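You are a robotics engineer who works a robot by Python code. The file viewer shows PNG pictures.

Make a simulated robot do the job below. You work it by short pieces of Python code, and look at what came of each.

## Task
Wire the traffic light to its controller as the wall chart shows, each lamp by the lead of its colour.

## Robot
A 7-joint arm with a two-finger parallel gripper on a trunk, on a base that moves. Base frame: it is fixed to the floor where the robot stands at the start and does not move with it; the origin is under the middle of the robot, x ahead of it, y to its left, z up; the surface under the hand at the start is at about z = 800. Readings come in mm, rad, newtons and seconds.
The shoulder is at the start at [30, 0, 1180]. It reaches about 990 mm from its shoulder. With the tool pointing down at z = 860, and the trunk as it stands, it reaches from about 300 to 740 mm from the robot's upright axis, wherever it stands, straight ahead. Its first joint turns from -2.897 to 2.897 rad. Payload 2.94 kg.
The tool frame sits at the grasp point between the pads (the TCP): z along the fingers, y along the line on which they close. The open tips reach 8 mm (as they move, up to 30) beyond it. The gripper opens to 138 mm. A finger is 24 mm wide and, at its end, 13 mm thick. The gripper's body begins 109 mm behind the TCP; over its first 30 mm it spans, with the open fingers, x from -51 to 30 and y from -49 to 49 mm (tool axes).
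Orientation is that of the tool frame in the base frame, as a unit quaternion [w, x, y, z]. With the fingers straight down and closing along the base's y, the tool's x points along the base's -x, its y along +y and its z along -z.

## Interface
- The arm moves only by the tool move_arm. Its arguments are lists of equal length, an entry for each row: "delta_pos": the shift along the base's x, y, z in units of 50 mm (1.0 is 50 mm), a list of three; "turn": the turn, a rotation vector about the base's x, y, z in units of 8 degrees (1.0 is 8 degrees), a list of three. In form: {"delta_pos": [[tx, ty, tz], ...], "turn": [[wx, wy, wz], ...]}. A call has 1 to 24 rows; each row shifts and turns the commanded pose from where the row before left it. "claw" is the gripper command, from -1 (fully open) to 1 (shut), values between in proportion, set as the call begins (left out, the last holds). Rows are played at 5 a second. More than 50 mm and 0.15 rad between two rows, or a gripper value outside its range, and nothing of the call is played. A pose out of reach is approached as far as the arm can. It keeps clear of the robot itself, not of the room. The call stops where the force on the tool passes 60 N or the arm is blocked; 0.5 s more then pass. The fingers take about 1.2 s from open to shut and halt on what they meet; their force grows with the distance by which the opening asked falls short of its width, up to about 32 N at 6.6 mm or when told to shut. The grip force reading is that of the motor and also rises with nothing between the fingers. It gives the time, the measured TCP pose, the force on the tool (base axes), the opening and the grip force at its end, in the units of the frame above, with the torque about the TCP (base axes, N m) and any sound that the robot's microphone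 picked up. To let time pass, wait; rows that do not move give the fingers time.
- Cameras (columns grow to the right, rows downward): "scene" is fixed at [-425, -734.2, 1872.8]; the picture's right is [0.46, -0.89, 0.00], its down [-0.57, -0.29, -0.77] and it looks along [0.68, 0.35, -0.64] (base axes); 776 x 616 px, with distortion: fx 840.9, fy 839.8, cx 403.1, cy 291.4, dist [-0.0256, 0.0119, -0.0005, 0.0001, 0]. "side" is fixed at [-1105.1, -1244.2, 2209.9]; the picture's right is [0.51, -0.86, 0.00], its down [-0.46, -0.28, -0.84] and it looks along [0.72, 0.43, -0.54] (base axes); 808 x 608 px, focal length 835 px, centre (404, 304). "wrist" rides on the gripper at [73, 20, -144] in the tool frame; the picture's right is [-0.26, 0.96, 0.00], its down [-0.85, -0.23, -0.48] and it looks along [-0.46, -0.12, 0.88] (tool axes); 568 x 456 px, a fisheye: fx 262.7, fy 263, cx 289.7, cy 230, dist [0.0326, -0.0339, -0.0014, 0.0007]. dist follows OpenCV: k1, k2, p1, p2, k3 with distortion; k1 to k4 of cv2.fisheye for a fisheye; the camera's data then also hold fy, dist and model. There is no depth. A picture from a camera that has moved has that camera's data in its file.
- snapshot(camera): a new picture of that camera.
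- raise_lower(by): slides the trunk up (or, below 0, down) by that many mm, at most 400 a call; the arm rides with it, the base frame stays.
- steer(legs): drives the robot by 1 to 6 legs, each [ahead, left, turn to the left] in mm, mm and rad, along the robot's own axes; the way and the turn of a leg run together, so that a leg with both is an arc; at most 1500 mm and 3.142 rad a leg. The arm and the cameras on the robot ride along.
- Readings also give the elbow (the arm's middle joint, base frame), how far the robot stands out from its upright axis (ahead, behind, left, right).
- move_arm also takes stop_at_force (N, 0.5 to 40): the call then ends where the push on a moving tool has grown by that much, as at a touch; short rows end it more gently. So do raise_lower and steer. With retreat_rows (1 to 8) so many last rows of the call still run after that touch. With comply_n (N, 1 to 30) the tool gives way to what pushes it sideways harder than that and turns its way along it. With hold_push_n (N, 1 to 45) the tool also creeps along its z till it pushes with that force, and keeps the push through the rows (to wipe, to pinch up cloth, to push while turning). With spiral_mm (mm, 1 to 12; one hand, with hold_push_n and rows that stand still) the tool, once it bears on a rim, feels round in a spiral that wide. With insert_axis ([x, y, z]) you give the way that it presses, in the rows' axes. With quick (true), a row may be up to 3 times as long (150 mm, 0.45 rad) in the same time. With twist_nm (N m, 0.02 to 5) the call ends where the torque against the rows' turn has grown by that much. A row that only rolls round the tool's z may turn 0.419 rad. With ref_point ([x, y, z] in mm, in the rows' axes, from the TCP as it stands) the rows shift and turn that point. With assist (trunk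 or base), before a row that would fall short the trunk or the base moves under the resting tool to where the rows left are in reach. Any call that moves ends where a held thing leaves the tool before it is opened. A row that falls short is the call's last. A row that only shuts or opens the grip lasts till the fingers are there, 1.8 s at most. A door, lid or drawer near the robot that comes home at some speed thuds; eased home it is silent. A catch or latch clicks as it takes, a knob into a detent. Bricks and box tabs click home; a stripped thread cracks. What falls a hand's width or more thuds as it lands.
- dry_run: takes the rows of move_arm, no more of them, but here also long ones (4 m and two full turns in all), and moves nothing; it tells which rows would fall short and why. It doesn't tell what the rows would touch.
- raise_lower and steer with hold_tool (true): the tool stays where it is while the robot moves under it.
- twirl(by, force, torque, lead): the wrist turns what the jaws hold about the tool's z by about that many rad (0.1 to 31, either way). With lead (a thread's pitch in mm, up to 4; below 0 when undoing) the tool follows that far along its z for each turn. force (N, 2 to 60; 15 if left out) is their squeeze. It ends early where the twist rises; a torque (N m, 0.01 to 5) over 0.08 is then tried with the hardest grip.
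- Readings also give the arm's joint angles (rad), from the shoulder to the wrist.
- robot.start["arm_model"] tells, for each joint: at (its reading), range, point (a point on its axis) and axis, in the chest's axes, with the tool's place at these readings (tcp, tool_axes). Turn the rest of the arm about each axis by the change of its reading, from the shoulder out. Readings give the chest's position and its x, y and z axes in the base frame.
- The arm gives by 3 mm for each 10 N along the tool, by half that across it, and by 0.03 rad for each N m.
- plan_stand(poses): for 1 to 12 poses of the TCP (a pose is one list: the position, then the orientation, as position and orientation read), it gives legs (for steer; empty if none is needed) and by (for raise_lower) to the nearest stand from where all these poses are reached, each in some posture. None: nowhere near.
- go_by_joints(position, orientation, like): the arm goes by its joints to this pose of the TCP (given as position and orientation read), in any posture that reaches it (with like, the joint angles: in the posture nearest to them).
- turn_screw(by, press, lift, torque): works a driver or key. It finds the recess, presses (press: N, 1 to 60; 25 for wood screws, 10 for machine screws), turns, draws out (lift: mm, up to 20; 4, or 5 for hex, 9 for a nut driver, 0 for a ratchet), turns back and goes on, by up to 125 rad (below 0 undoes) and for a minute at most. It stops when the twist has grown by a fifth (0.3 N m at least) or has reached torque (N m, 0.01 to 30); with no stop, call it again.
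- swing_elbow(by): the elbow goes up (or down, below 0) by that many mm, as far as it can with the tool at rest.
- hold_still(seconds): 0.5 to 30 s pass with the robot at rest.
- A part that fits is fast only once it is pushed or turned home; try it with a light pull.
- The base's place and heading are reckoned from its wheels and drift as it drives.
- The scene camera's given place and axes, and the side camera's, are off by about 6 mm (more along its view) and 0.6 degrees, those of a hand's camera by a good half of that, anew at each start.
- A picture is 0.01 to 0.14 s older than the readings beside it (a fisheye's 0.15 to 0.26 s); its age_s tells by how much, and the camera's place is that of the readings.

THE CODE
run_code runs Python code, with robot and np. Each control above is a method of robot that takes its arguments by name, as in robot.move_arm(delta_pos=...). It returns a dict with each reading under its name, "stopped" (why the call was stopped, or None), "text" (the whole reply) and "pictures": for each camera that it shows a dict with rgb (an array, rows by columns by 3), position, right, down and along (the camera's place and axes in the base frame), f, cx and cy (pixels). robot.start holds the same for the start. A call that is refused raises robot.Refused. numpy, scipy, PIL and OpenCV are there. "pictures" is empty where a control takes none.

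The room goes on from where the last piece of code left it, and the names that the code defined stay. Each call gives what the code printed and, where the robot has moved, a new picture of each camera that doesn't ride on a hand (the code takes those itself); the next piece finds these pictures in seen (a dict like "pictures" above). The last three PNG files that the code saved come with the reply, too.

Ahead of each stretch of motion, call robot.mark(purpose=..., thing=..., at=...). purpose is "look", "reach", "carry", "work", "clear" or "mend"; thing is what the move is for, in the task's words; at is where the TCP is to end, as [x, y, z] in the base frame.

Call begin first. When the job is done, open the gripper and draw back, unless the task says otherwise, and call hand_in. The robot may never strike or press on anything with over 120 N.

Request:
begin()

```text
The code runs in /workdir/runs/start0.
clock: 0.0
position: [341.5, -264.6, 1245.3]
orientation: [0.0, 0.0, 1.0, 0.0]
force: [0.6, 0.5, 0.7]
torque: [0.0, 0.0, 0.01]
opening: 138.0
grip_force: 0.1
joint angles: [1.201, 0.077, 0.529, 1.658, -0.038, 1.417, -0.668]
elbow: [67.6, -48.5, 1537.8]
trunk travel left (down, up): [-400.0, 54.0]
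robot x, y, heading: [2.9, 0.0, -0.002]
stands out: [392.0, 283.0, 283.0, 358.0]
chest position: [0.4, 0.9, 1180.0]
chest axes: [[1.0, 0.0, 0.0], [0.0, 1.0, 0.0], [0.0, 0.0, 1.0]]
at 0 s; pictures: scene, side
```

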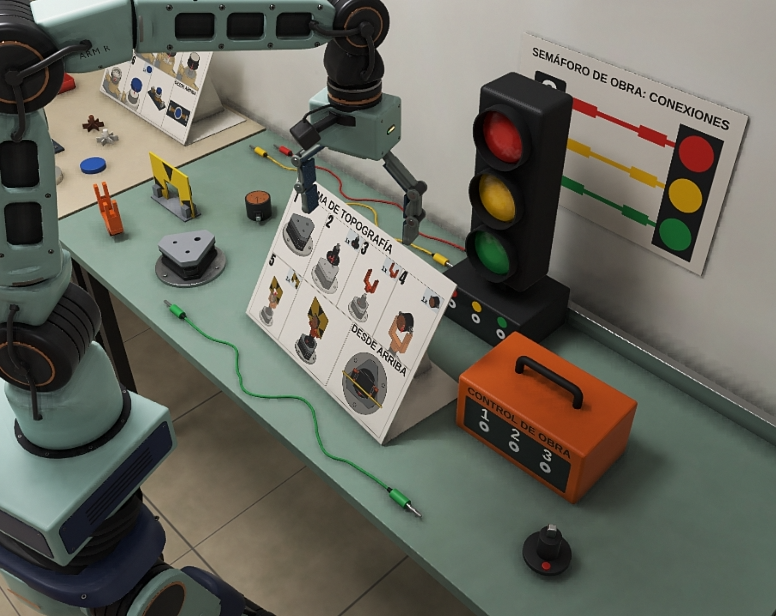

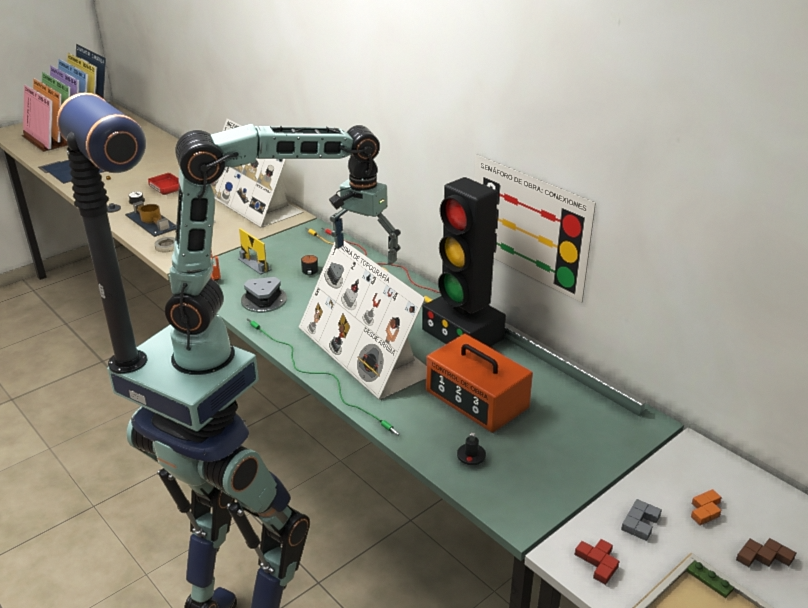

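```python
import numpy as np, cv2
from PIL import Image
print(robot.start.keys())
for k,v in robot.start.items():
    if k not in('pictures',): print(k, v)
for k,p in robot.start['pictures'].items():
    print(k,{a:b for a,b in p.items() if a!='rgb'})
r=robot.snapshot(camera='wrist')
print(r.keys())
p=r['pictures']['wrist']
print({a:b for a,b in p.items() if a!='rgb'})
Image.fromarray(p['rgb']).resize((1136,912),Image.LANCZOS).save('w0.png')
S=robot.start['pictures']['scene']['rgb']
Image.fromarray(S[0:330,400:776]).resize((376*3,330*3),Image.LANCZOS).save('a.png')
S2=robot.start['pictures']['side']['rgb']
Image.fromarray(S2[130:450,380:640]).resize((260*4,320*4),Image.LANCZOS).save('b.png')
```

```text
dict_keys(['stopped', 'text', 'clock', 'position', 'orientation', 'force', 'torque', 'opening', 'grip_force', 'joint angles', 'elbow', 'trunk travel left (down, up)', 'robot x, y, heading', 'stands out', 'chest position', 'chest axes', 'pictures', 'arm_model'])
stopped None
text clock: 0.0
position: [341.5, -264.6, 1245.3]
orientation: [0.0, 0.0, 1.0, 0.0]
force: [0.6, 0.5, 0.7]
torque: [0.0, 0.0, 0.01]
opening: 138.0
grip_force: 0.1
joint angles: [1.201, 0.077, 0.529, 1.658, -0.038, 1.417, -0.668]
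elbow: [67.6, -48.5, 1537.8]
trunk travel left (down, up): [-400.0, 54.0]
robot x, y, heading: [2.9, 0.0, -0.002]
stands out: [392.0, 283.0, 283.0, 358.0]
chest position: [0.4, 0.9, 1180.0]
chest axes: [[1.0, 0.0, 0.0], [0.0, 1.0, 0.0], [0.0, 0.0, 1.0]]
clock 0.0
position [341.5, -264.6, 1245.3]
orientation [0.0, 0.0, 1.0, 0.0]
force [0.6, 0.5, 0.7]
torque [0.0, 0.0, 0.01]
opening 138.0
grip_force 0.1
joint angles [1.201, 0.077, 0.529, 1.658, -0.038, 1.417, -0.668]
elbow [67.6, -48.5, 1537.8]
trunk travel left (down, up) [-400.0, 54.0]
robot x, y, heading [2.9, 0.0, -0.002]
stands out [392.0, 283.0, 283.0, 358.0]
chest position [0.4, 0.9, 1180.0]
chest axes [[1.0, 0.0, 0.0], [0.0, 1.0, 0.0], [0.0, 0.0, 1.0]]
arm_model {'at': [1.20148, 0.07592, 0.52866, 1.65841, -0.03875, 1.41738, -0.66811], 'range': [[-2.86234, 2.86234], [-1.46608, 2.05949], [-2.56563, 2.56563], [0.03491, 2.56563], [-2.86234, 2.86234], [-2.00713, 2.00713], [-3.00197, 3.00197]], 'point': [[30.0, 0.0, -140.0], [30.0, 0.0, 0.0], [33.0, -7.7, 107.7], [66.6, -46.7, 356.7], [156.7, -119.6, 373.4], [341.4, -265.3, 337.1], [341.4, -265.3, 267.1]], 'axis': [[0.0, 0.0, -1.0], [0.9326, 0.3609, 0.0], [0.0274, -0.0708, 0.9971], [0.6237, 0.7807, 0.0383], [0.7757, -0.6123, -0.1526], [0.6196, 0.7849, 0.0], [0.0001, -0.0001, -1.0]], 'slides': [False, False, False, False, False, False, False], 'tcp': [341.4, -265.3, 65.1], 'tool_axes': [[-1.0, 0.0001, -0.0001], [0.0001, 1.0, -0.0001], [0.0001, -0.0001, -1.0]]}
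scene {'position': array([-425. , -734.2, 1872.8]), 'right': array([ 0.4558, -0.8901,  0.    ]), 'down': array([-0.5697, -0.2918, -0.7683]), 'along': array([ 0.6839,  0.3502, -0.6401]), 'f': 840.9, 'cx': 403.1, 'cy': 291.4, 'fy': 839.8, 'dist': array([-0.0256,  0.0119, -0.0005,  0.0001,  0.    ]), 'model': 'radial', 'age_s': 0.119}
wrist {'position': array([ 269.3, -246.5, 1389.1]), 'right': array([0.262, 0.965, 0.001]), 'down': array([ 0.8483, -0.2308,  0.4766]), 'along': array([ 0.4603, -0.124 , -0.8791]), 'f': 262.7, 'cx': 289.7, 'cy': 230.0, 'fy': 263.0, 'dist': array([ 0.0326, -0.0339, -0.0014,  0.0007]), 'model': 'fisheye', 'age_s': 0.19}
side {'position': array([-1105.1, -1244.2,  2209.9]), 'right': array([ 0.5113, -0.8594,  0.    ]), 'down': array([-0.4624, -0.2751, -0.843 ]), 'along': array([ 0.7244,  0.431 , -0.538 ]), 'f': 835.2, 'cx': 404.0, 'cy': 304.0, 'age_s': 0.095}
dict_keys(['stopped', 'text', 'taken', 'pictures'])
{'position': array([ 269.3, -246.5, 1389.1]), 'right': array([0.262, 0.965, 0.001]), 'down': array([ 0.8483, -0.2308,  0.4766]), 'along': array([ 0.4603, -0.124 , -0.8791]), 'f': 262.7, 'cx': 289.7, 'cy': 230.0, 'fy': 263.0, 'dist': array([ 0.0326, -0.0339, -0.0014,  0.0007]), 'model': 'fisheye', 'age_s': 0.19}
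at 0 s; pictures: w0.png, a.png, b.png
```

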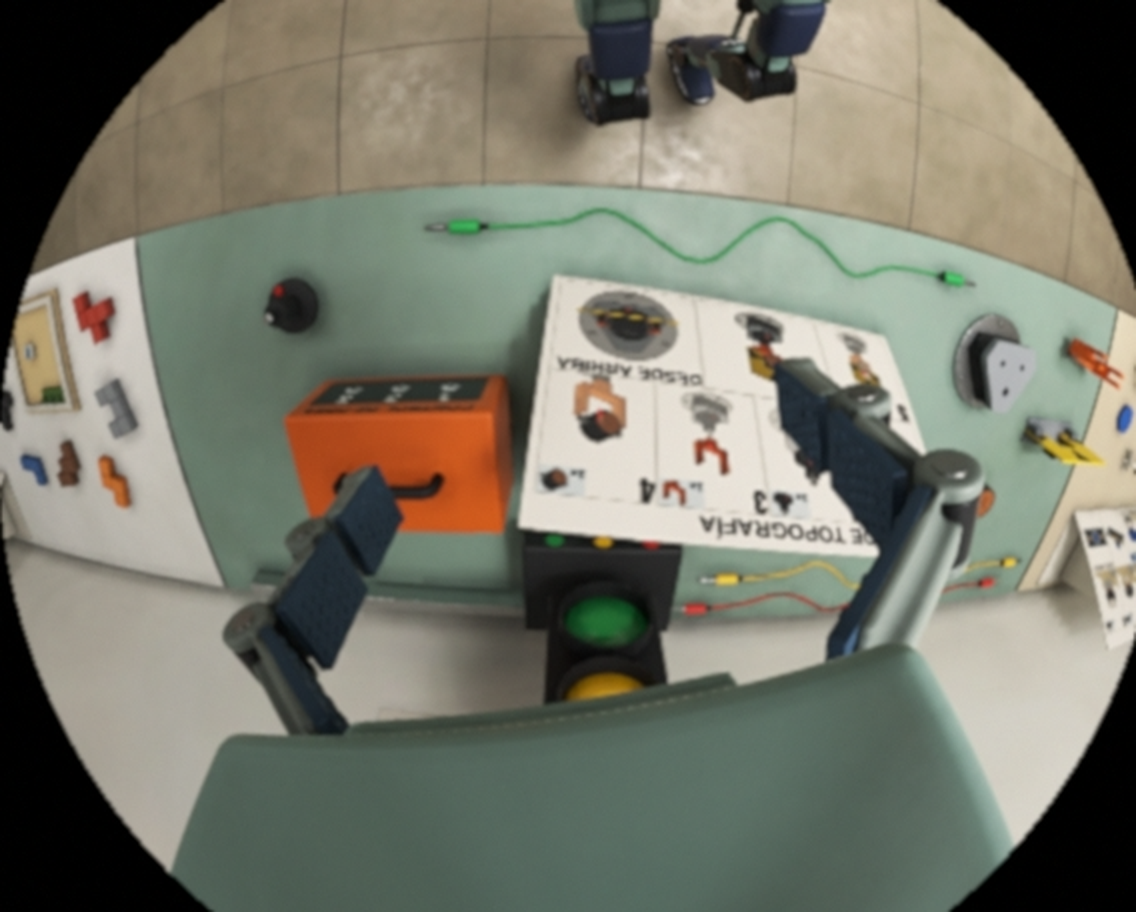

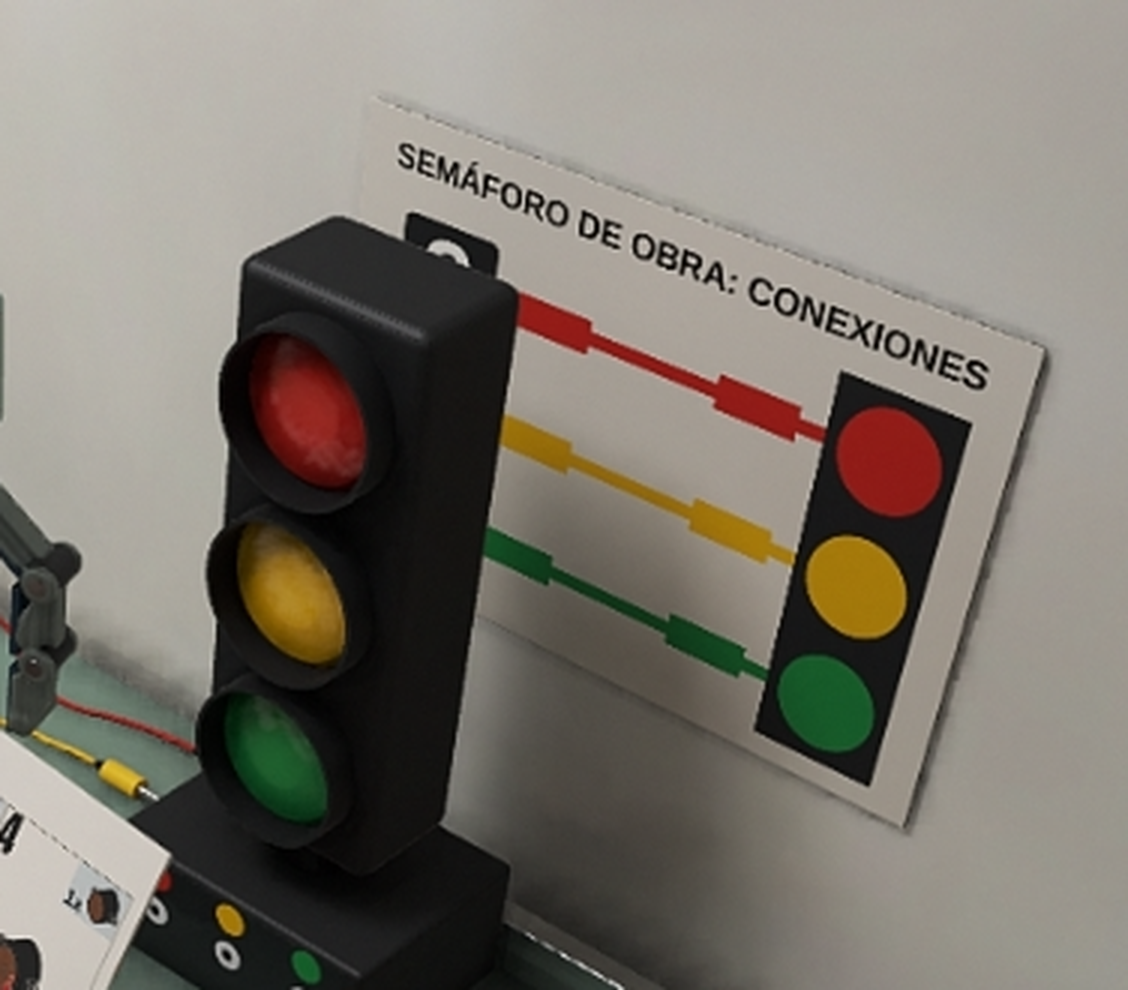

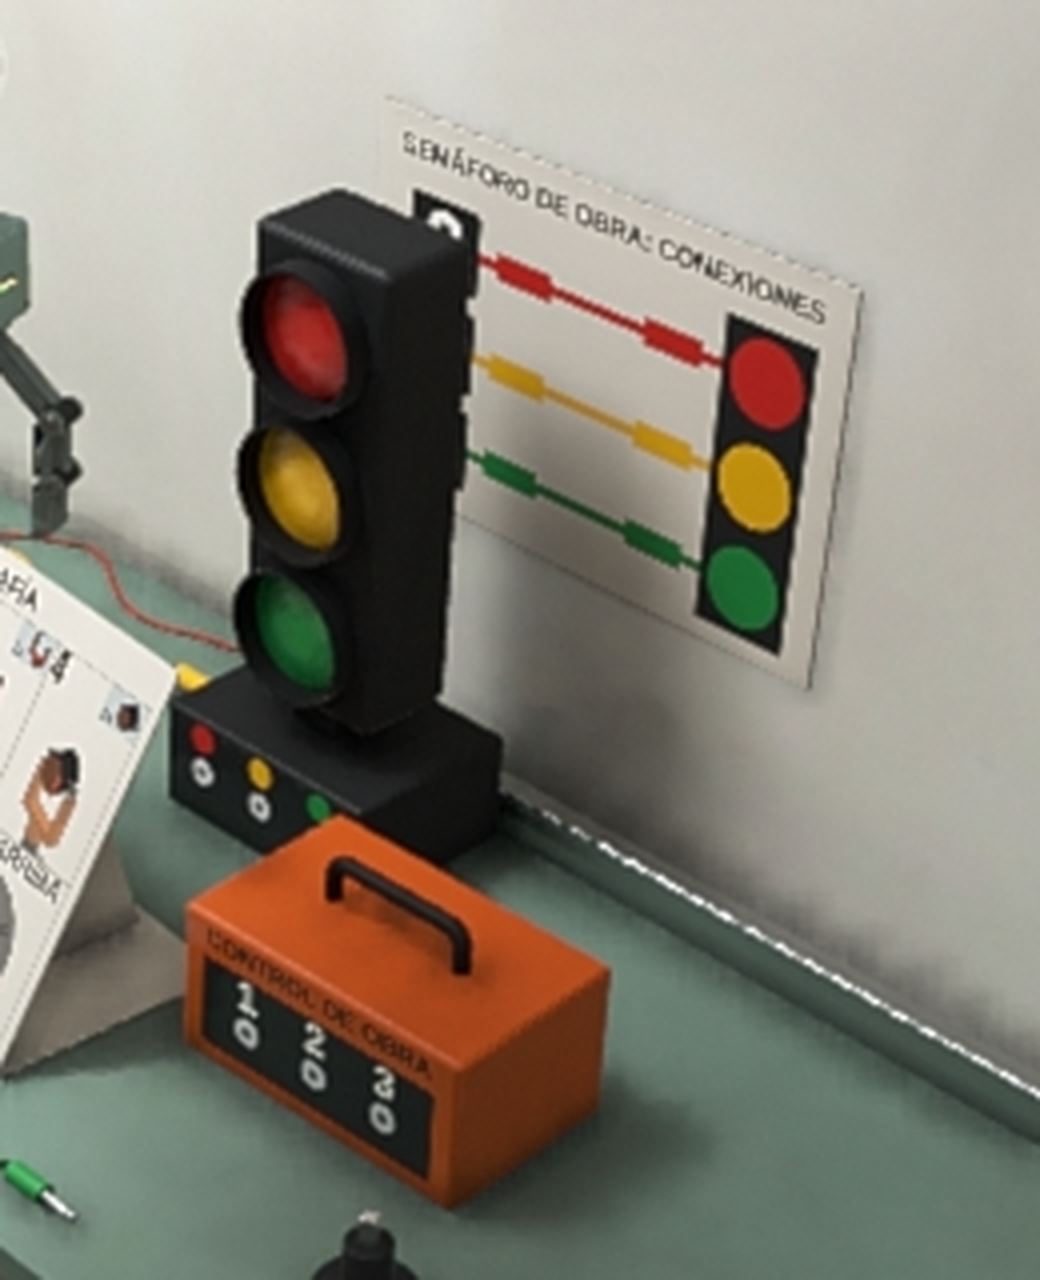

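```python
from scipy.spatial.transform import Rotation as Rot
from scipy.optimize import least_squares
def Kof(p): return np.array([[p['f'],0,p['cx']],[0,p.get('fy',p['f']),p['cy']],[0,0,1.]])
def Rof(p):
    R=np.array([p['right'],p['down'],p['along']],float)
    u,s,vt=np.linalg.svd(R); return u@vt
def ray(p,uv):
    uv=np.array(uv,float).reshape(1,1,2);K=Kof(p)
    m=p.get('model')
    if m=='fisheye':
        x=(uv[0,0,0]-K[0,2])/K[0,0];y=(uv[0,0,1]-K[1,2])/K[1,1]
        td=np.hypot(x,y);k=p['dist'];t=td
        for i in range(30):
            f=t*(1+k[0]*t**2+k[1]*t**4+k[2]*t**6+k[3]*t**8)-td
            df=1+3*k[0]*t**2+5*k[1]*t**4+7*k[2]*t**6+9*k[3]*t**8
            t-=f/df
        d=np.array([np.sin(t)*x/max(td,1e-9),np.sin(t)*y/max(td,1e-9),np.cos(t)])
    else:
        dist=np.array(p.get('dist',np.zeros(5)),float)
        n=cv2.undistortPoints(uv,K,dist)[0,0]; d=np.array([n[0],n[1],1.])
    d=Rof(p).T@d
    return np.array(p['position'],float),d/np.linalg.norm(d)
def proj(p,X):
    X=np.atleast_2d(np.array(X,float));c=(X-p['position'])@Rof(p).T;K=Kof(p)
    if p.get('model')=='fisheye':
        r=np.hypot(c[:,0],c[:,1]);t=np.arctan2(r,c[:,2]);k=p['dist']
        td=t*(1+k[0]*t**2+k[1]*t**4+k[2]*t**6+k[3]*t**8)
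        s=td/np.maximum(r,1e-9)
        o=np.c_[K[0,0]*c[:,0]*s+K[0,2],K[1,1]*c[:,1]*s+K[1,2]]
    else:
        o=cv2.projectPoints(c,np.zeros(3),np.zeros(3),K,np.array(p.get('dist',np.zeros(5)),float))[0][:,0]
    return o if len(o)>1 else o[0]
def onz(p,uv,z):
    o,d=ray(p,uv);return o+d*(z-o[2])/d[2]
def onpl(p,uv,P,n):
    o,d=ray(p,uv);n=np.array(n,float);return o+d*((np.array(P)-o)@n)/(d@n)
def tri(*obs):
    A=np.zeros((3,3));b=np.zeros(3);rs=[]
    for p,uv in obs:
        o,d=ray(p,uv);M=np.eye(3)-np.outer(d,d);A+=M;b+=M@o;rs.append((o,M))
    X=np.linalg.solve(A,b)
    return X,[round(float(np.linalg.norm(M@(X-o))),1) for o,M in rs]
def crop(p,x0,y0,x1,y1,s,name,grid=20,pts=None):
    im=np.array(Image.fromarray(p['rgb'][y0:y1,x0:x1]).resize(((x1-x0)*s,(y1-y0)*s),Image.BICUBIC)).copy()
    if grid:
        for x in range((x0//grid+1)*grid,x1,grid):
            X=int((x-x0+.5)*s);cv2.line(im,(X,0),(X,8),(255,255,0),1);cv2.putText(im,str(x),(X-12,20),0,.38,(255,255,0),1)
            for y in range((y0//grid+1)*grid,y1,grid):
                Y=int((y-y0+.5)*s);cv2.circle(im,(X,Y),1,(255,0,255),-1)
        for y in range((y0//grid+1)*grid,y1,grid):
            Y=int((y-y0+.5)*s);cv2.line(im,(0,Y),(8,Y),(255,255,0),1);cv2.putText(im,str(y),(10,Y+4),0,.38,(255,255,0),1)
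    if pts is not None:
        for q in np.atleast_2d(pts):
            cv2.drawMarker(im,(int((q[0]-x0+.5)*s),int((q[1]-y0+.5)*s)),(0,255,255),cv2.MARKER_CROSS,9,1)
    Image.fromarray(im).save(name)
np.set_printoptions(precision=1,suppress=True)
SC=robot.start['pictures']['scene'];SD=robot.start['pictures']['side'];W0=p
crop(SC,340,230,660,520,4,'a.png')
crop(SD,330,240,560,450,5,'b.png')
crop(W0,130,80,430,370,4,'c.png')
```

```text
at 0 s; pictures: a.png, b.png, c.png
```

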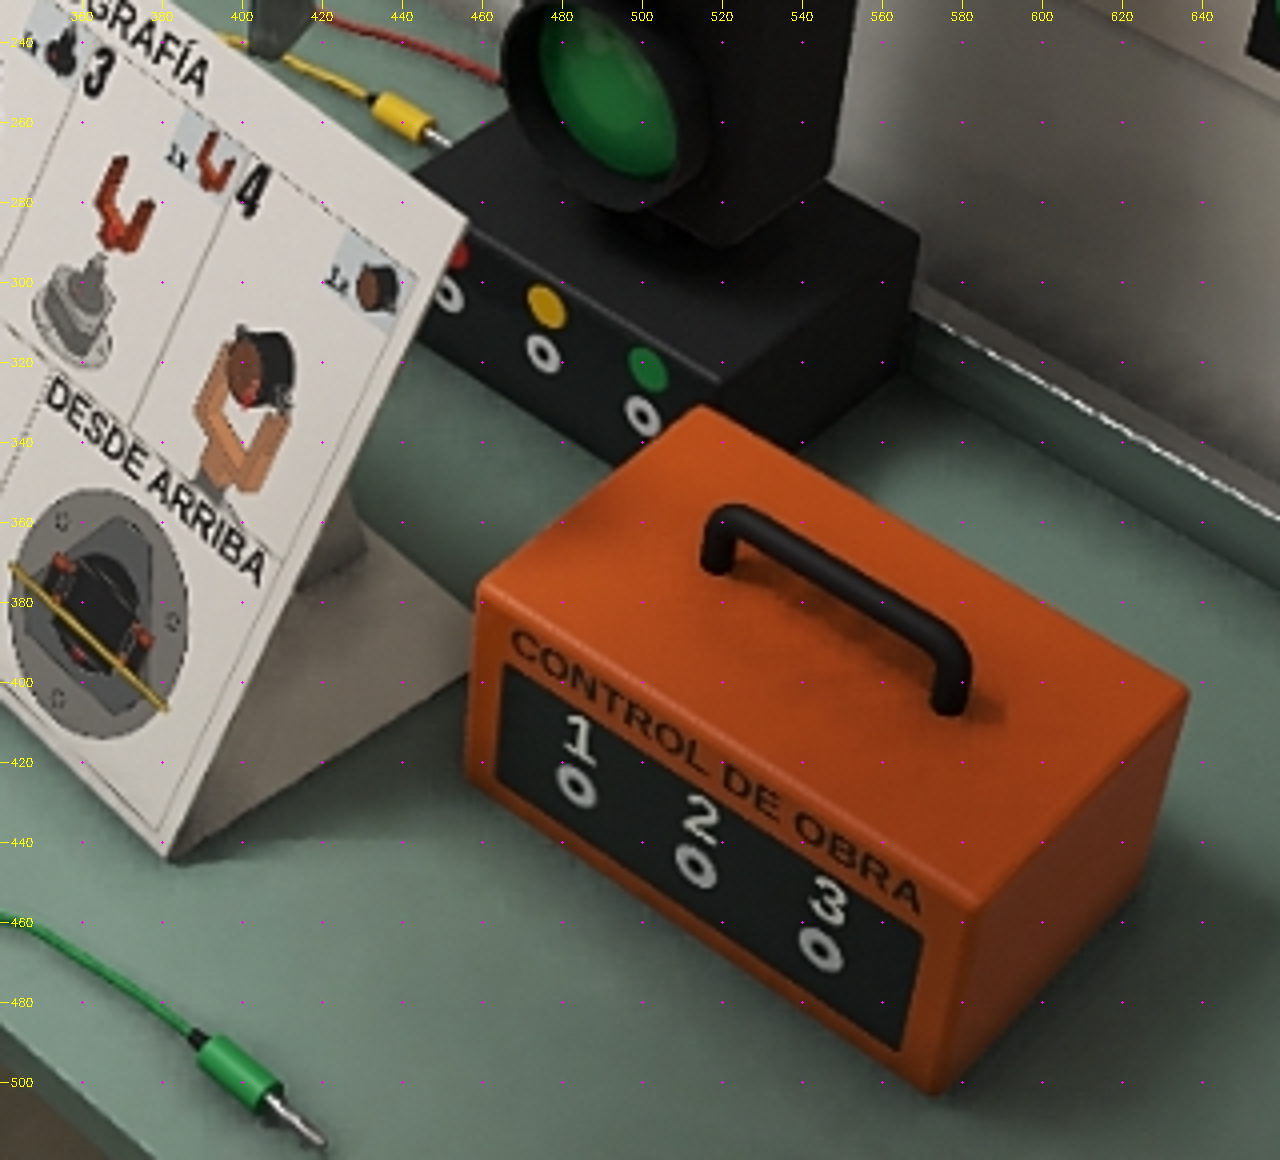

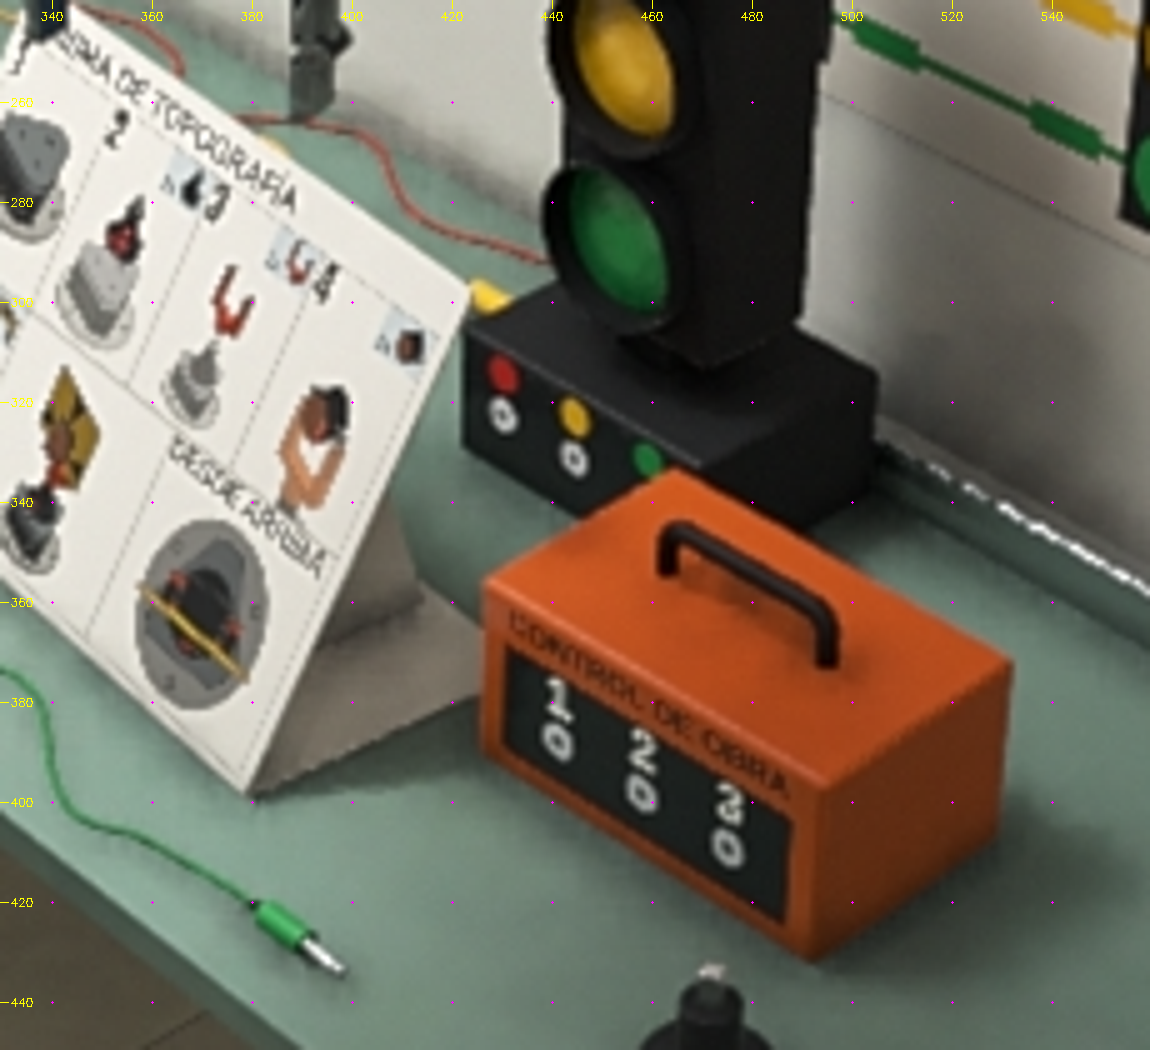

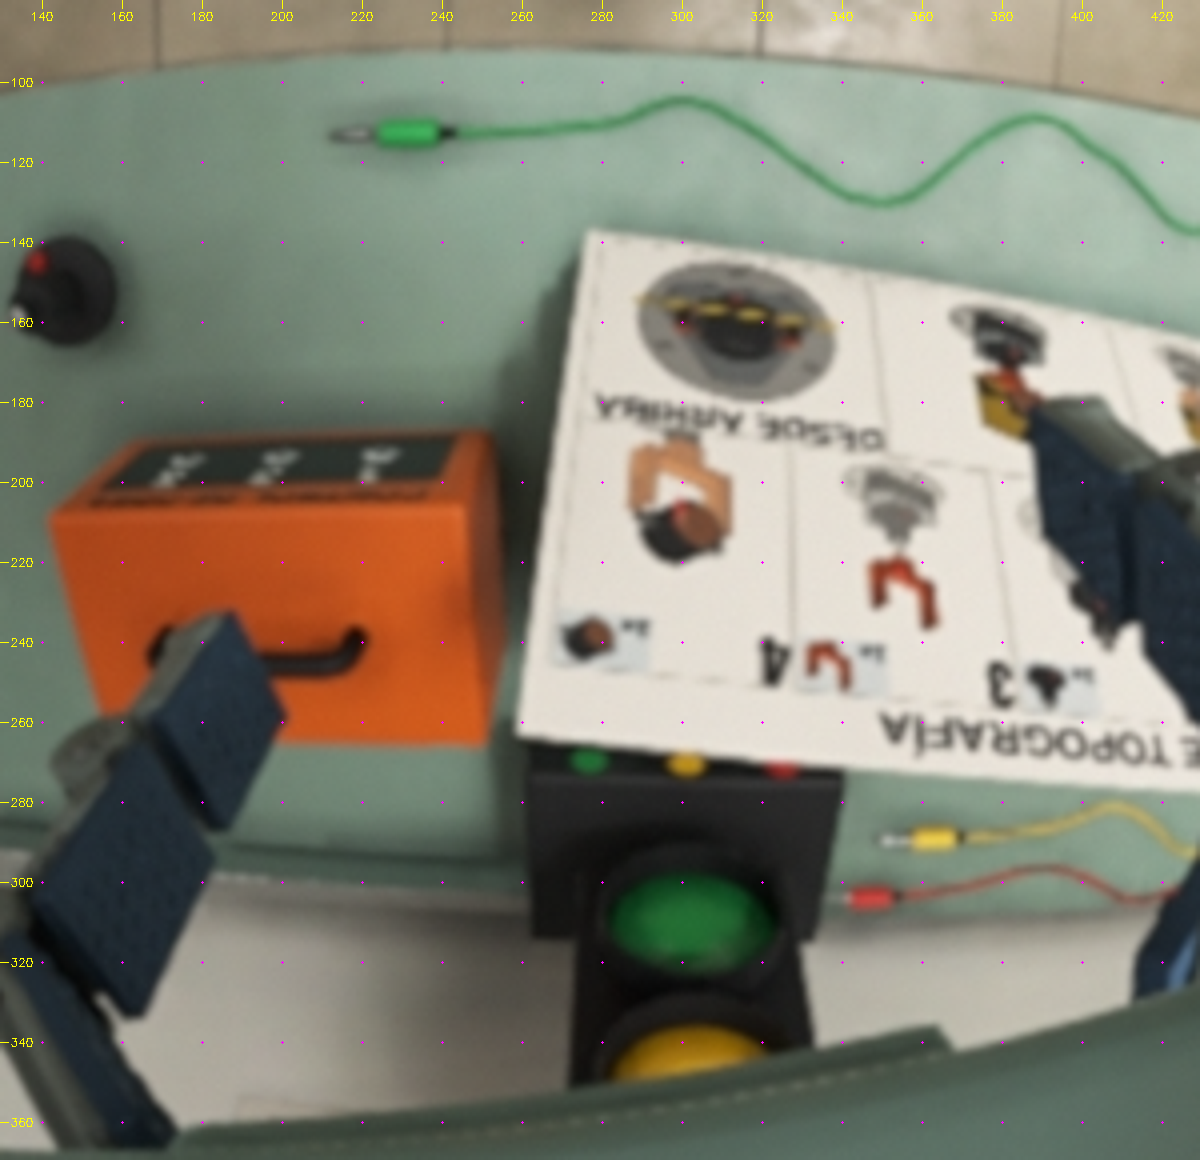

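```python
def a_(x,y): return (340+x/4-.5,230+y/4-.5)
def b_(x,y): return (330+x/5-.5,240+y/5-.5)
def c_(x,y): return (130+x/4-.5,80+y/4-.5)
F={
'card_bl_R':(a_(168,858),b_(247,795),c_(588,231)),
'card_top_R':(a_(469,221),b_(472,287),c_(517,735)),
'box_top_FL':(a_(480,585),b_(484,581),c_(466,507)),
'box_top_FR':(a_(975,905),b_(826,787),c_(50,515)),
'box_top_BL':(a_(703,405),b_(678,468),c_(488,745)),
'box_top_BR':(a_(1188,692),b_(1013,661),None),
'box_bot_FL':(a_(466,772),b_(482,748),c_(494,432)),
'box_bot_FR':(a_(935,1095),b_(812,961),c_(135,441)),
's1':(a_(577,787),b_(557,743),c_(383,456)),
's2':(a_(696,866),b_(642,794),c_(282,459)),
's3':(a_(821,949),b_(729,848),c_(188,461)),
'dotR':(None,b_(503,374),c_(782,768)),
'dotY':(a_(546,306),b_(574,416),c_(686,764)),
'dotG':(a_(649,369),b_(649,460),c_(590,761)),
'sR':(a_(447,295),b_(504,414),None),
'sY':(a_(543,354),b_(573,459),None),
'base_top_FR':(a_(720,382),b_(700,462),c_(527,781)),
'base_top_BR':(a_(919,234),b_(878,373),c_(532,938)),
'base_top_FL':(None,b_(464,325),c_(843,785)),
'gtip':(a_(326,1145),b_(345,972),c_(330,136)),
'gbody':(a_(240,1073),b_(283,926),c_(408,133)),
'ybody':(a_(402,118),None,c_(934,839)),
}
for k,(a,b,c) in F.items():
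    obs=[(P,u) for P,u in zip((SC,SD,W0),(a,b,c)) if u is not None]
    X,e=tri(*obs);print(k,X,e)
print('sG', onpl(SC,a_(643,416),tri((SC,F['dotG'][0]),(W0,F['dotG'][2]))[0],(1,0,0)))
print(onz(W0,c_(871,899),808))
crop(SC,130,110,400,380,4,'a.png')
crop(SD,200,190,420,390,5,'b.png')
crop(W0,380,100,568,340,5,'c.png')
```

```text
card_bl_R [ 347.  -298.9  809.3] [2.7, 3.6, 4.4]
card_top_R [ 486.6 -355.7 1065.5] [2.6, 2.8, 4.7]
box_top_FL [ 447.2 -385.8  916.7] [2.9, 2.5, 5.2]
box_top_FR [ 384.6 -612.4  915.2] [1.9, 3.8, 3.9]
box_top_BL [ 591.1 -424.9  913.7] [1.8, 5.0, 6.8]
box_top_BR [ 525.9 -652.7  915.5] [2.0, 2.0]
box_bot_FL [ 446.6 -385.7  806.3] [2.5, 3.4, 5.2]
box_bot_FR [ 384.6 -611.8  802. ] [1.3, 4.0, 4.8]
s1 [ 429.9 -441.1  843.6] [1.8, 2.3, 3.4]
s2 [ 414.  -499.1  844.1] [1.4, 2.8, 3.2]
s3 [ 397.9 -556.8  843.8] [1.5, 3.3, 3.5]
dotR [ 679.1 -267.5  873.8] [4.0, 4.0]
dotY [ 660.9 -324.9  875.1] [2.5, 3.3, 5.8]
dotG [ 644.5 -381.8  873.5] [2.2, 3.8, 6.0]
sR [ 681.6 -269.8  847.6] [1.0, 1.0]
sY [ 666.5 -324.8  844.3] [0.3, 0.3]
base_top_FR [ 635.9 -418.1  889.7] [0.7, 3.7, 4.2]
base_top_BR [ 775.9 -462.3  884.6] [2.2, 3.9, 6.1]
base_top_FL [ 691.8 -233.3  889. ] [4.8, 4.8]
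gtip [ 252.1 -417.6  810.9] [2.1, 2.8, 2.9]
gbody [ 264.5 -374.6  813.3] [2.2, 2.1, 2.2]
ybody [ 834.8 -170.7  806.7] [5.6, 5.6]
sG [ 643.6 -383.   848.5]
[ 874.3 -224.3  808. ]
at 0 s; pictures: a.png, b.png, c.png
```

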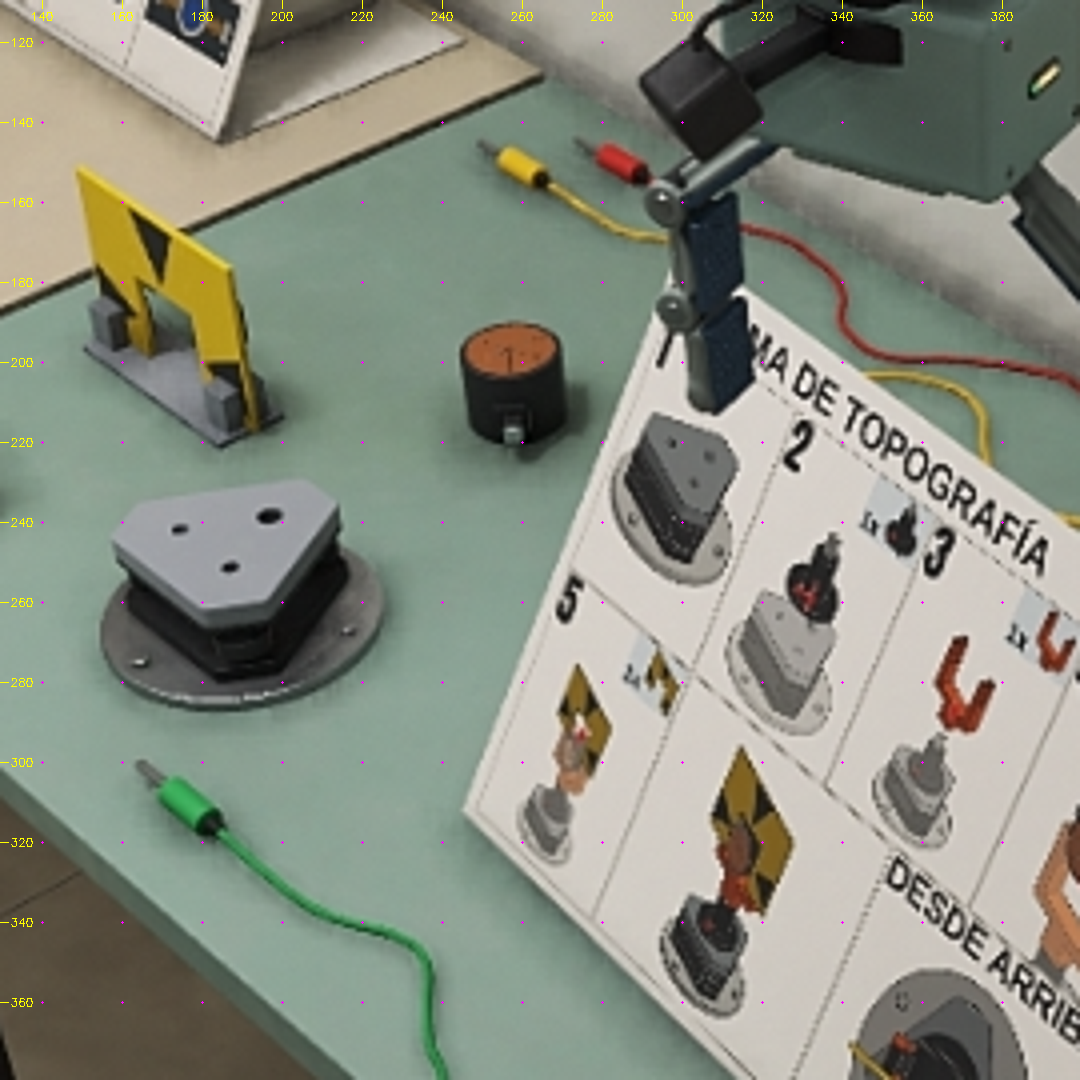

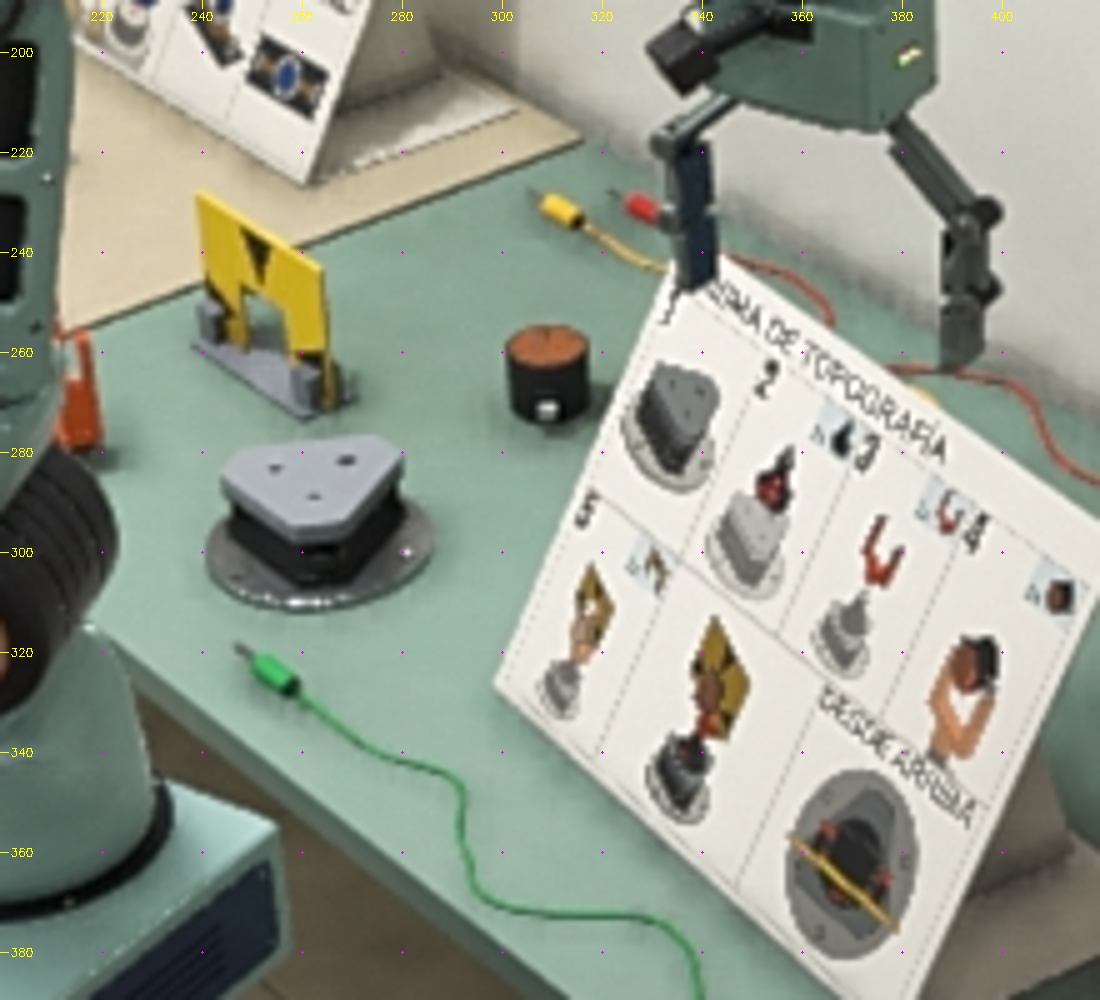

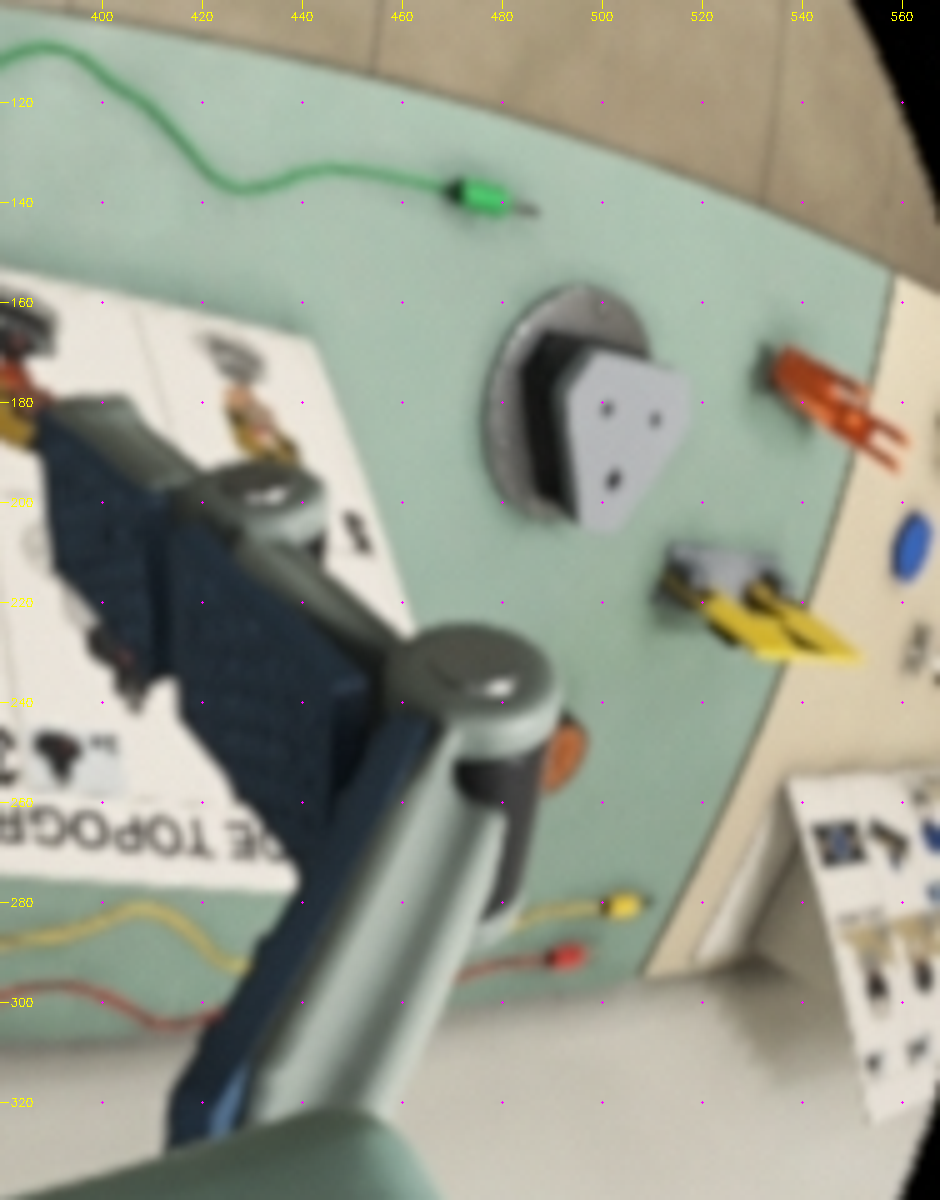

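```python
def a2(x,y): return (130+x/4-.5,110+y/4-.5)
def b2(x,y): return (200+x/5-.5,190+y/5-.5)
def c2(x,y): return (380+x/5-.5,100+y/5-.5)
F.update({
'card_bl_L':(a2(464,814),b2(495,684),c2(314,338)),
'gbody2':(a2(186,803),b2(272,671),c2(485,197)),
'gtip2':(a2(140,764),b2(238,648),c2(539,211)),
'ybody2':(a2(520,166),b2(560,210),c2(625,906)),
'rbody2':(a2(620,163),b2(643,208),c2(569,956)),
'hole1':(a2(179,529),b2(275,468),c2(655,419)),
'hole2':(a2(270,516),b2(346,460),c2(614,479)),
'hole3':(a2(230,567),b2(314,496),c2(607,409)),
'tabcorner':(a2(545,78),b2(582,143),c2(645,975)),
'ytop1':(a2(78,168),b2(197,193),c2(862,659)),
})
th=np.radians(-15.5);U=np.array([np.cos(th),np.sin(th),0]);V=np.array([-np.sin(th),np.cos(th),0]);Z=np.array([0,0,1.])
def T(X): X=np.array(X,float);return np.stack([X@U,X@V,X[...,2]],-1)
def B(u,v,z): return u*U+v*V+z*Z
for k,(a,b,c) in F.items():
    obs=[(P,u) for P,u in zip((SC,SD,W0),(a,b,c)) if u is not None]
    X,e=tri(*obs);print(k,X,T(X),e)
def ortho(p,z,name,u0=250,u1=1000,v0=-650,v1=750,s=0.9):
    us=np.arange(u1,u0,-1/s);vs=np.arange(v1,v0,-1/s)
    uu,vv=np.meshgrid(us,vs,indexing='ij')
    X=uu[...,None]*U+vv[...,None]*V+z*Z
    q=proj(p,X.reshape(-1,3)).reshape(len(us),len(vs),2).astype(np.float32)
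    im=cv2.remap(p['rgb'],q[...,0],q[...,1],cv2.INTER_CUBIC)
    st=100 if s<2 else 20
    for u in range(int(np.ceil(u0/st))*st,u1,st):
        Y=int((u1-u)*s);cv2.putText(im,str(u),(2,Y),0,.4,(255,255,0),1)
        for v in range(int(np.ceil(v0/st))*st,v1,st):
            cv2.drawMarker(im,(int((v1-v)*s),Y),(255,0,255),cv2.MARKER_CROSS,5,1)
    for v in range(int(np.ceil(v0/st))*st,v1,st): cv2.putText(im,str(v),(int((v1-v)*s)-10,12),0,.4,(255,255,0),1)
    if name: Image.fromarray(im).save(name)
    return im
ortho(SC,805,'a.png');ortho(W0,805,'b.png');ortho(SD,805,'c.png')
```

```text
card_bl_R [ 347.  -298.9  809.3] [ 414.3 -195.2  809.3] [2.7, 3.6, 4.4]
card_top_R [ 486.6 -355.7 1065.5] [ 563.9 -212.8 1065.5] [2.6, 2.8, 4.7]
box_top_FL [ 447.2 -385.8  916.7] [ 534.1 -252.3  916.7] [2.9, 2.5, 5.2]
box_top_FR [ 384.6 -612.4  915.2] [ 534.3 -487.4  915.2] [1.9, 3.8, 3.9]
box_top_BL [ 591.1 -424.9  913.7] [ 683.2 -251.5  913.7] [1.8, 5.0, 6.8]
box_top_BR [ 525.9 -652.7  915.5] [ 681.2 -488.4  915.5] [2.0, 2.0]
box_bot_FL [ 446.6 -385.7  806.3] [ 533.4 -252.3  806.3] [2.5, 3.4, 5.2]
box_bot_FR [ 384.6 -611.8  802. ] [ 534.2 -486.8  802. ] [1.3, 4.0, 4.8]
s1 [ 429.9 -441.1  843.6] [ 532.1 -310.1  843.6] [1.8, 2.3, 3.4]
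s2 [ 414.  -499.1  844.1] [ 532.3 -370.3  844.1] [1.4, 2.8, 3.2]
s3 [ 397.9 -556.8  843.8] [ 532.3 -430.2  843.8] [1.5, 3.3, 3.5]
dotR [ 679.1 -267.5  873.8] [725.9 -76.3 873.8] [4.0, 4.0]
dotY [ 660.9 -324.9  875.1] [ 723.7 -136.4  875.1] [2.5, 3.3, 5.8]
dotG [ 644.5 -381.8  873.5] [ 723.1 -195.7  873.5] [2.2, 3.8, 6.0]
sR [ 681.6 -269.8  847.6] [729.  -77.9 847.6] [1.0, 1.0]
sY [ 666.5 -324.8  844.3] [ 729.1 -134.8  844.3] [0.3, 0.3]
base_top_FR [ 635.9 -418.1  889.7] [ 724.5 -233.   889.7] [0.7, 3.7, 4.2]
base_top_BR [ 775.9 -462.3  884.6] [ 871.2 -238.1  884.6] [2.2, 3.9, 6.1]
base_top_FL [ 691.8 -233.3  889. ] [728.9 -39.9 889. ] [4.8, 4.8]
gtip [ 252.1 -417.6  810.9] [ 354.5 -335.1  810.9] [2.1, 2.8, 2.9]
gbody [ 264.5 -374.6  813.3] [ 355.  -290.3  813.3] [2.2, 2.1, 2.2]
ybody [ 834.8 -170.7  806.7] [850.   58.6 806.7] [5.6, 5.6]
card_bl_L [495.2  73.  827.6] [457.7 202.6 827.6] [3.5, 3.4, 4.2]
gbody2 [437.3 189.5 830.2] [370.8 299.5 830.2] [4.8, 3.5, 1.6]
gtip2 [449.9 227.7 828.5] [372.7 339.6 828.5] [6.0, 4.7, 1.7]
ybody2 [879.6 295.9 911.4] [768.5 520.2 911.4] [8.0, 3.9, 4.1]
rbody2 [879.2 228.6 931.6] [786.1 455.2 931.6] [8.3, 4.2, 5.4]
hole1 [554.3 276.1 883.1] [460.4 414.2 883.1] [5.9, 3.4, 3.2]
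hole2 [580.6 241.  886.3] [495.1 387.4 886.3] [5.6, 3.8, 2.2]
hole3 [541.7 235.3 882.6] [459.1 371.5 882.6] [5.6, 3.7, 2.3]
tabcorner [931.6 313.7 934.8] [813.9 551.2 934.8] [10.0, 4.3, 5.8]
ytop1 [733.1 480.3 936.5] [578.  658.7 936.5] [9.0, 3.3, 8.2]
at 0 s; pictures: a.png, b.png, c.png
```

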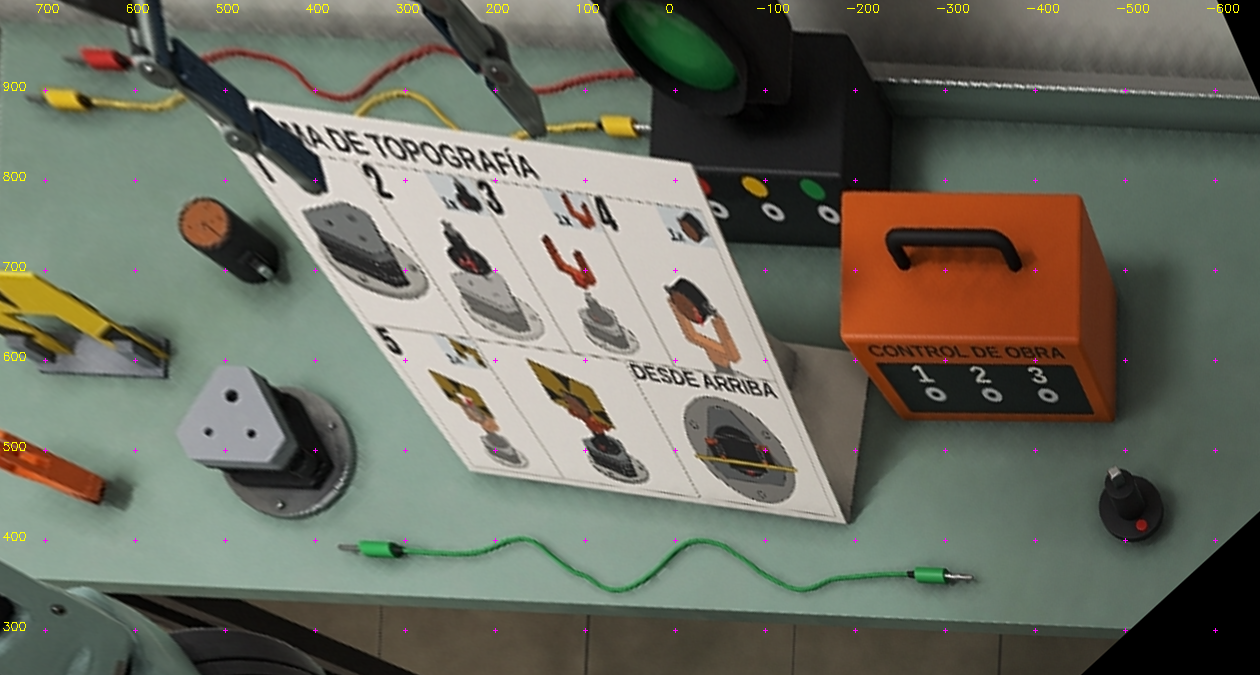

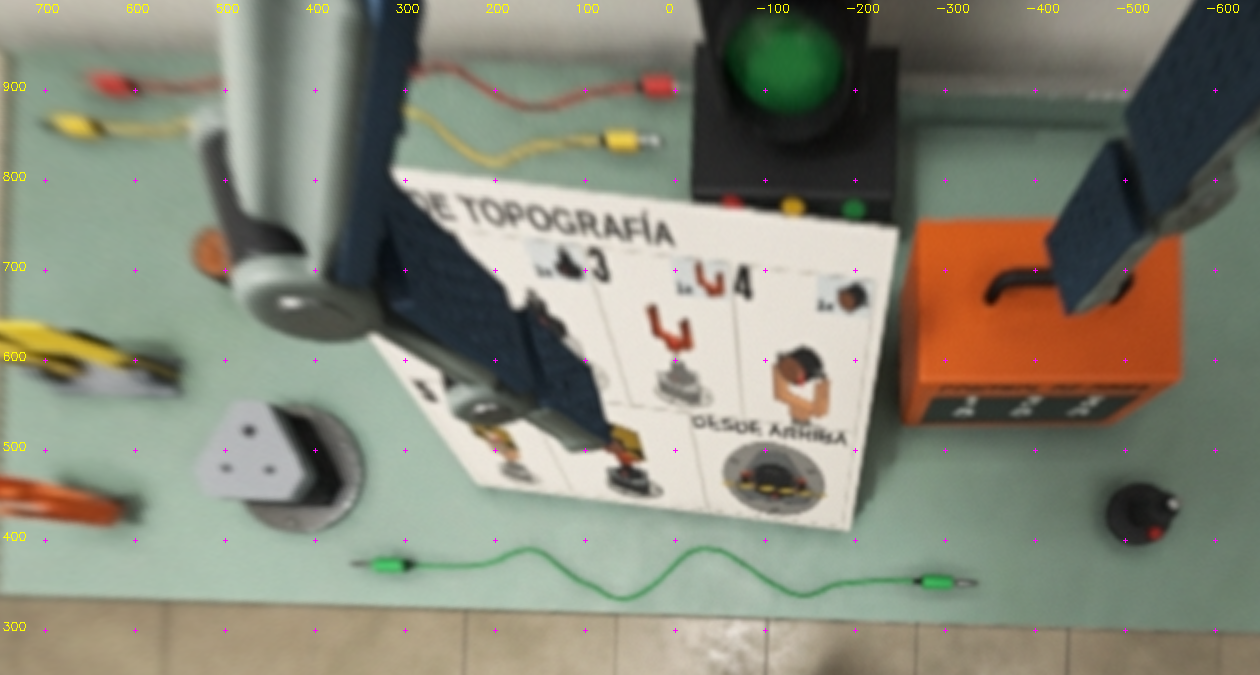

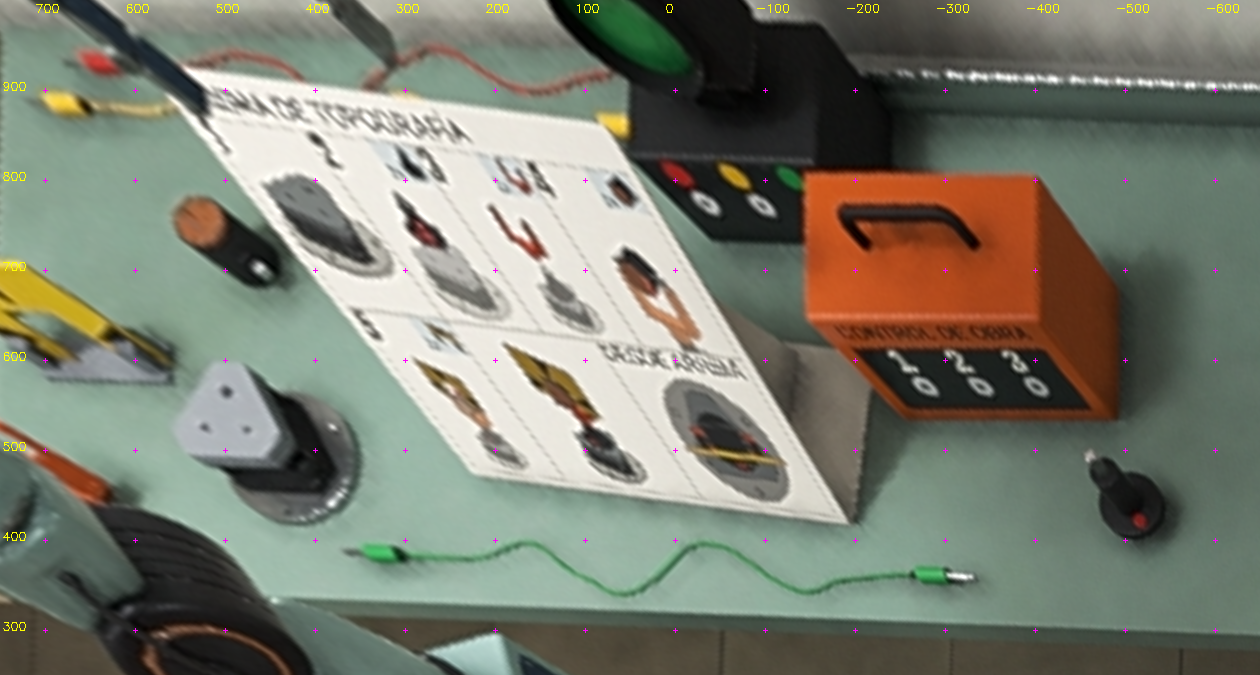

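```python
crop(SC,440,20,760,330,4,'a.png')
crop(SD,400,140,620,360,5,'b.png')
crop(SC,230,0,460,260,5,'c.png')
```

```text
at 0 s; pictures: a.png, b.png, c.png
```

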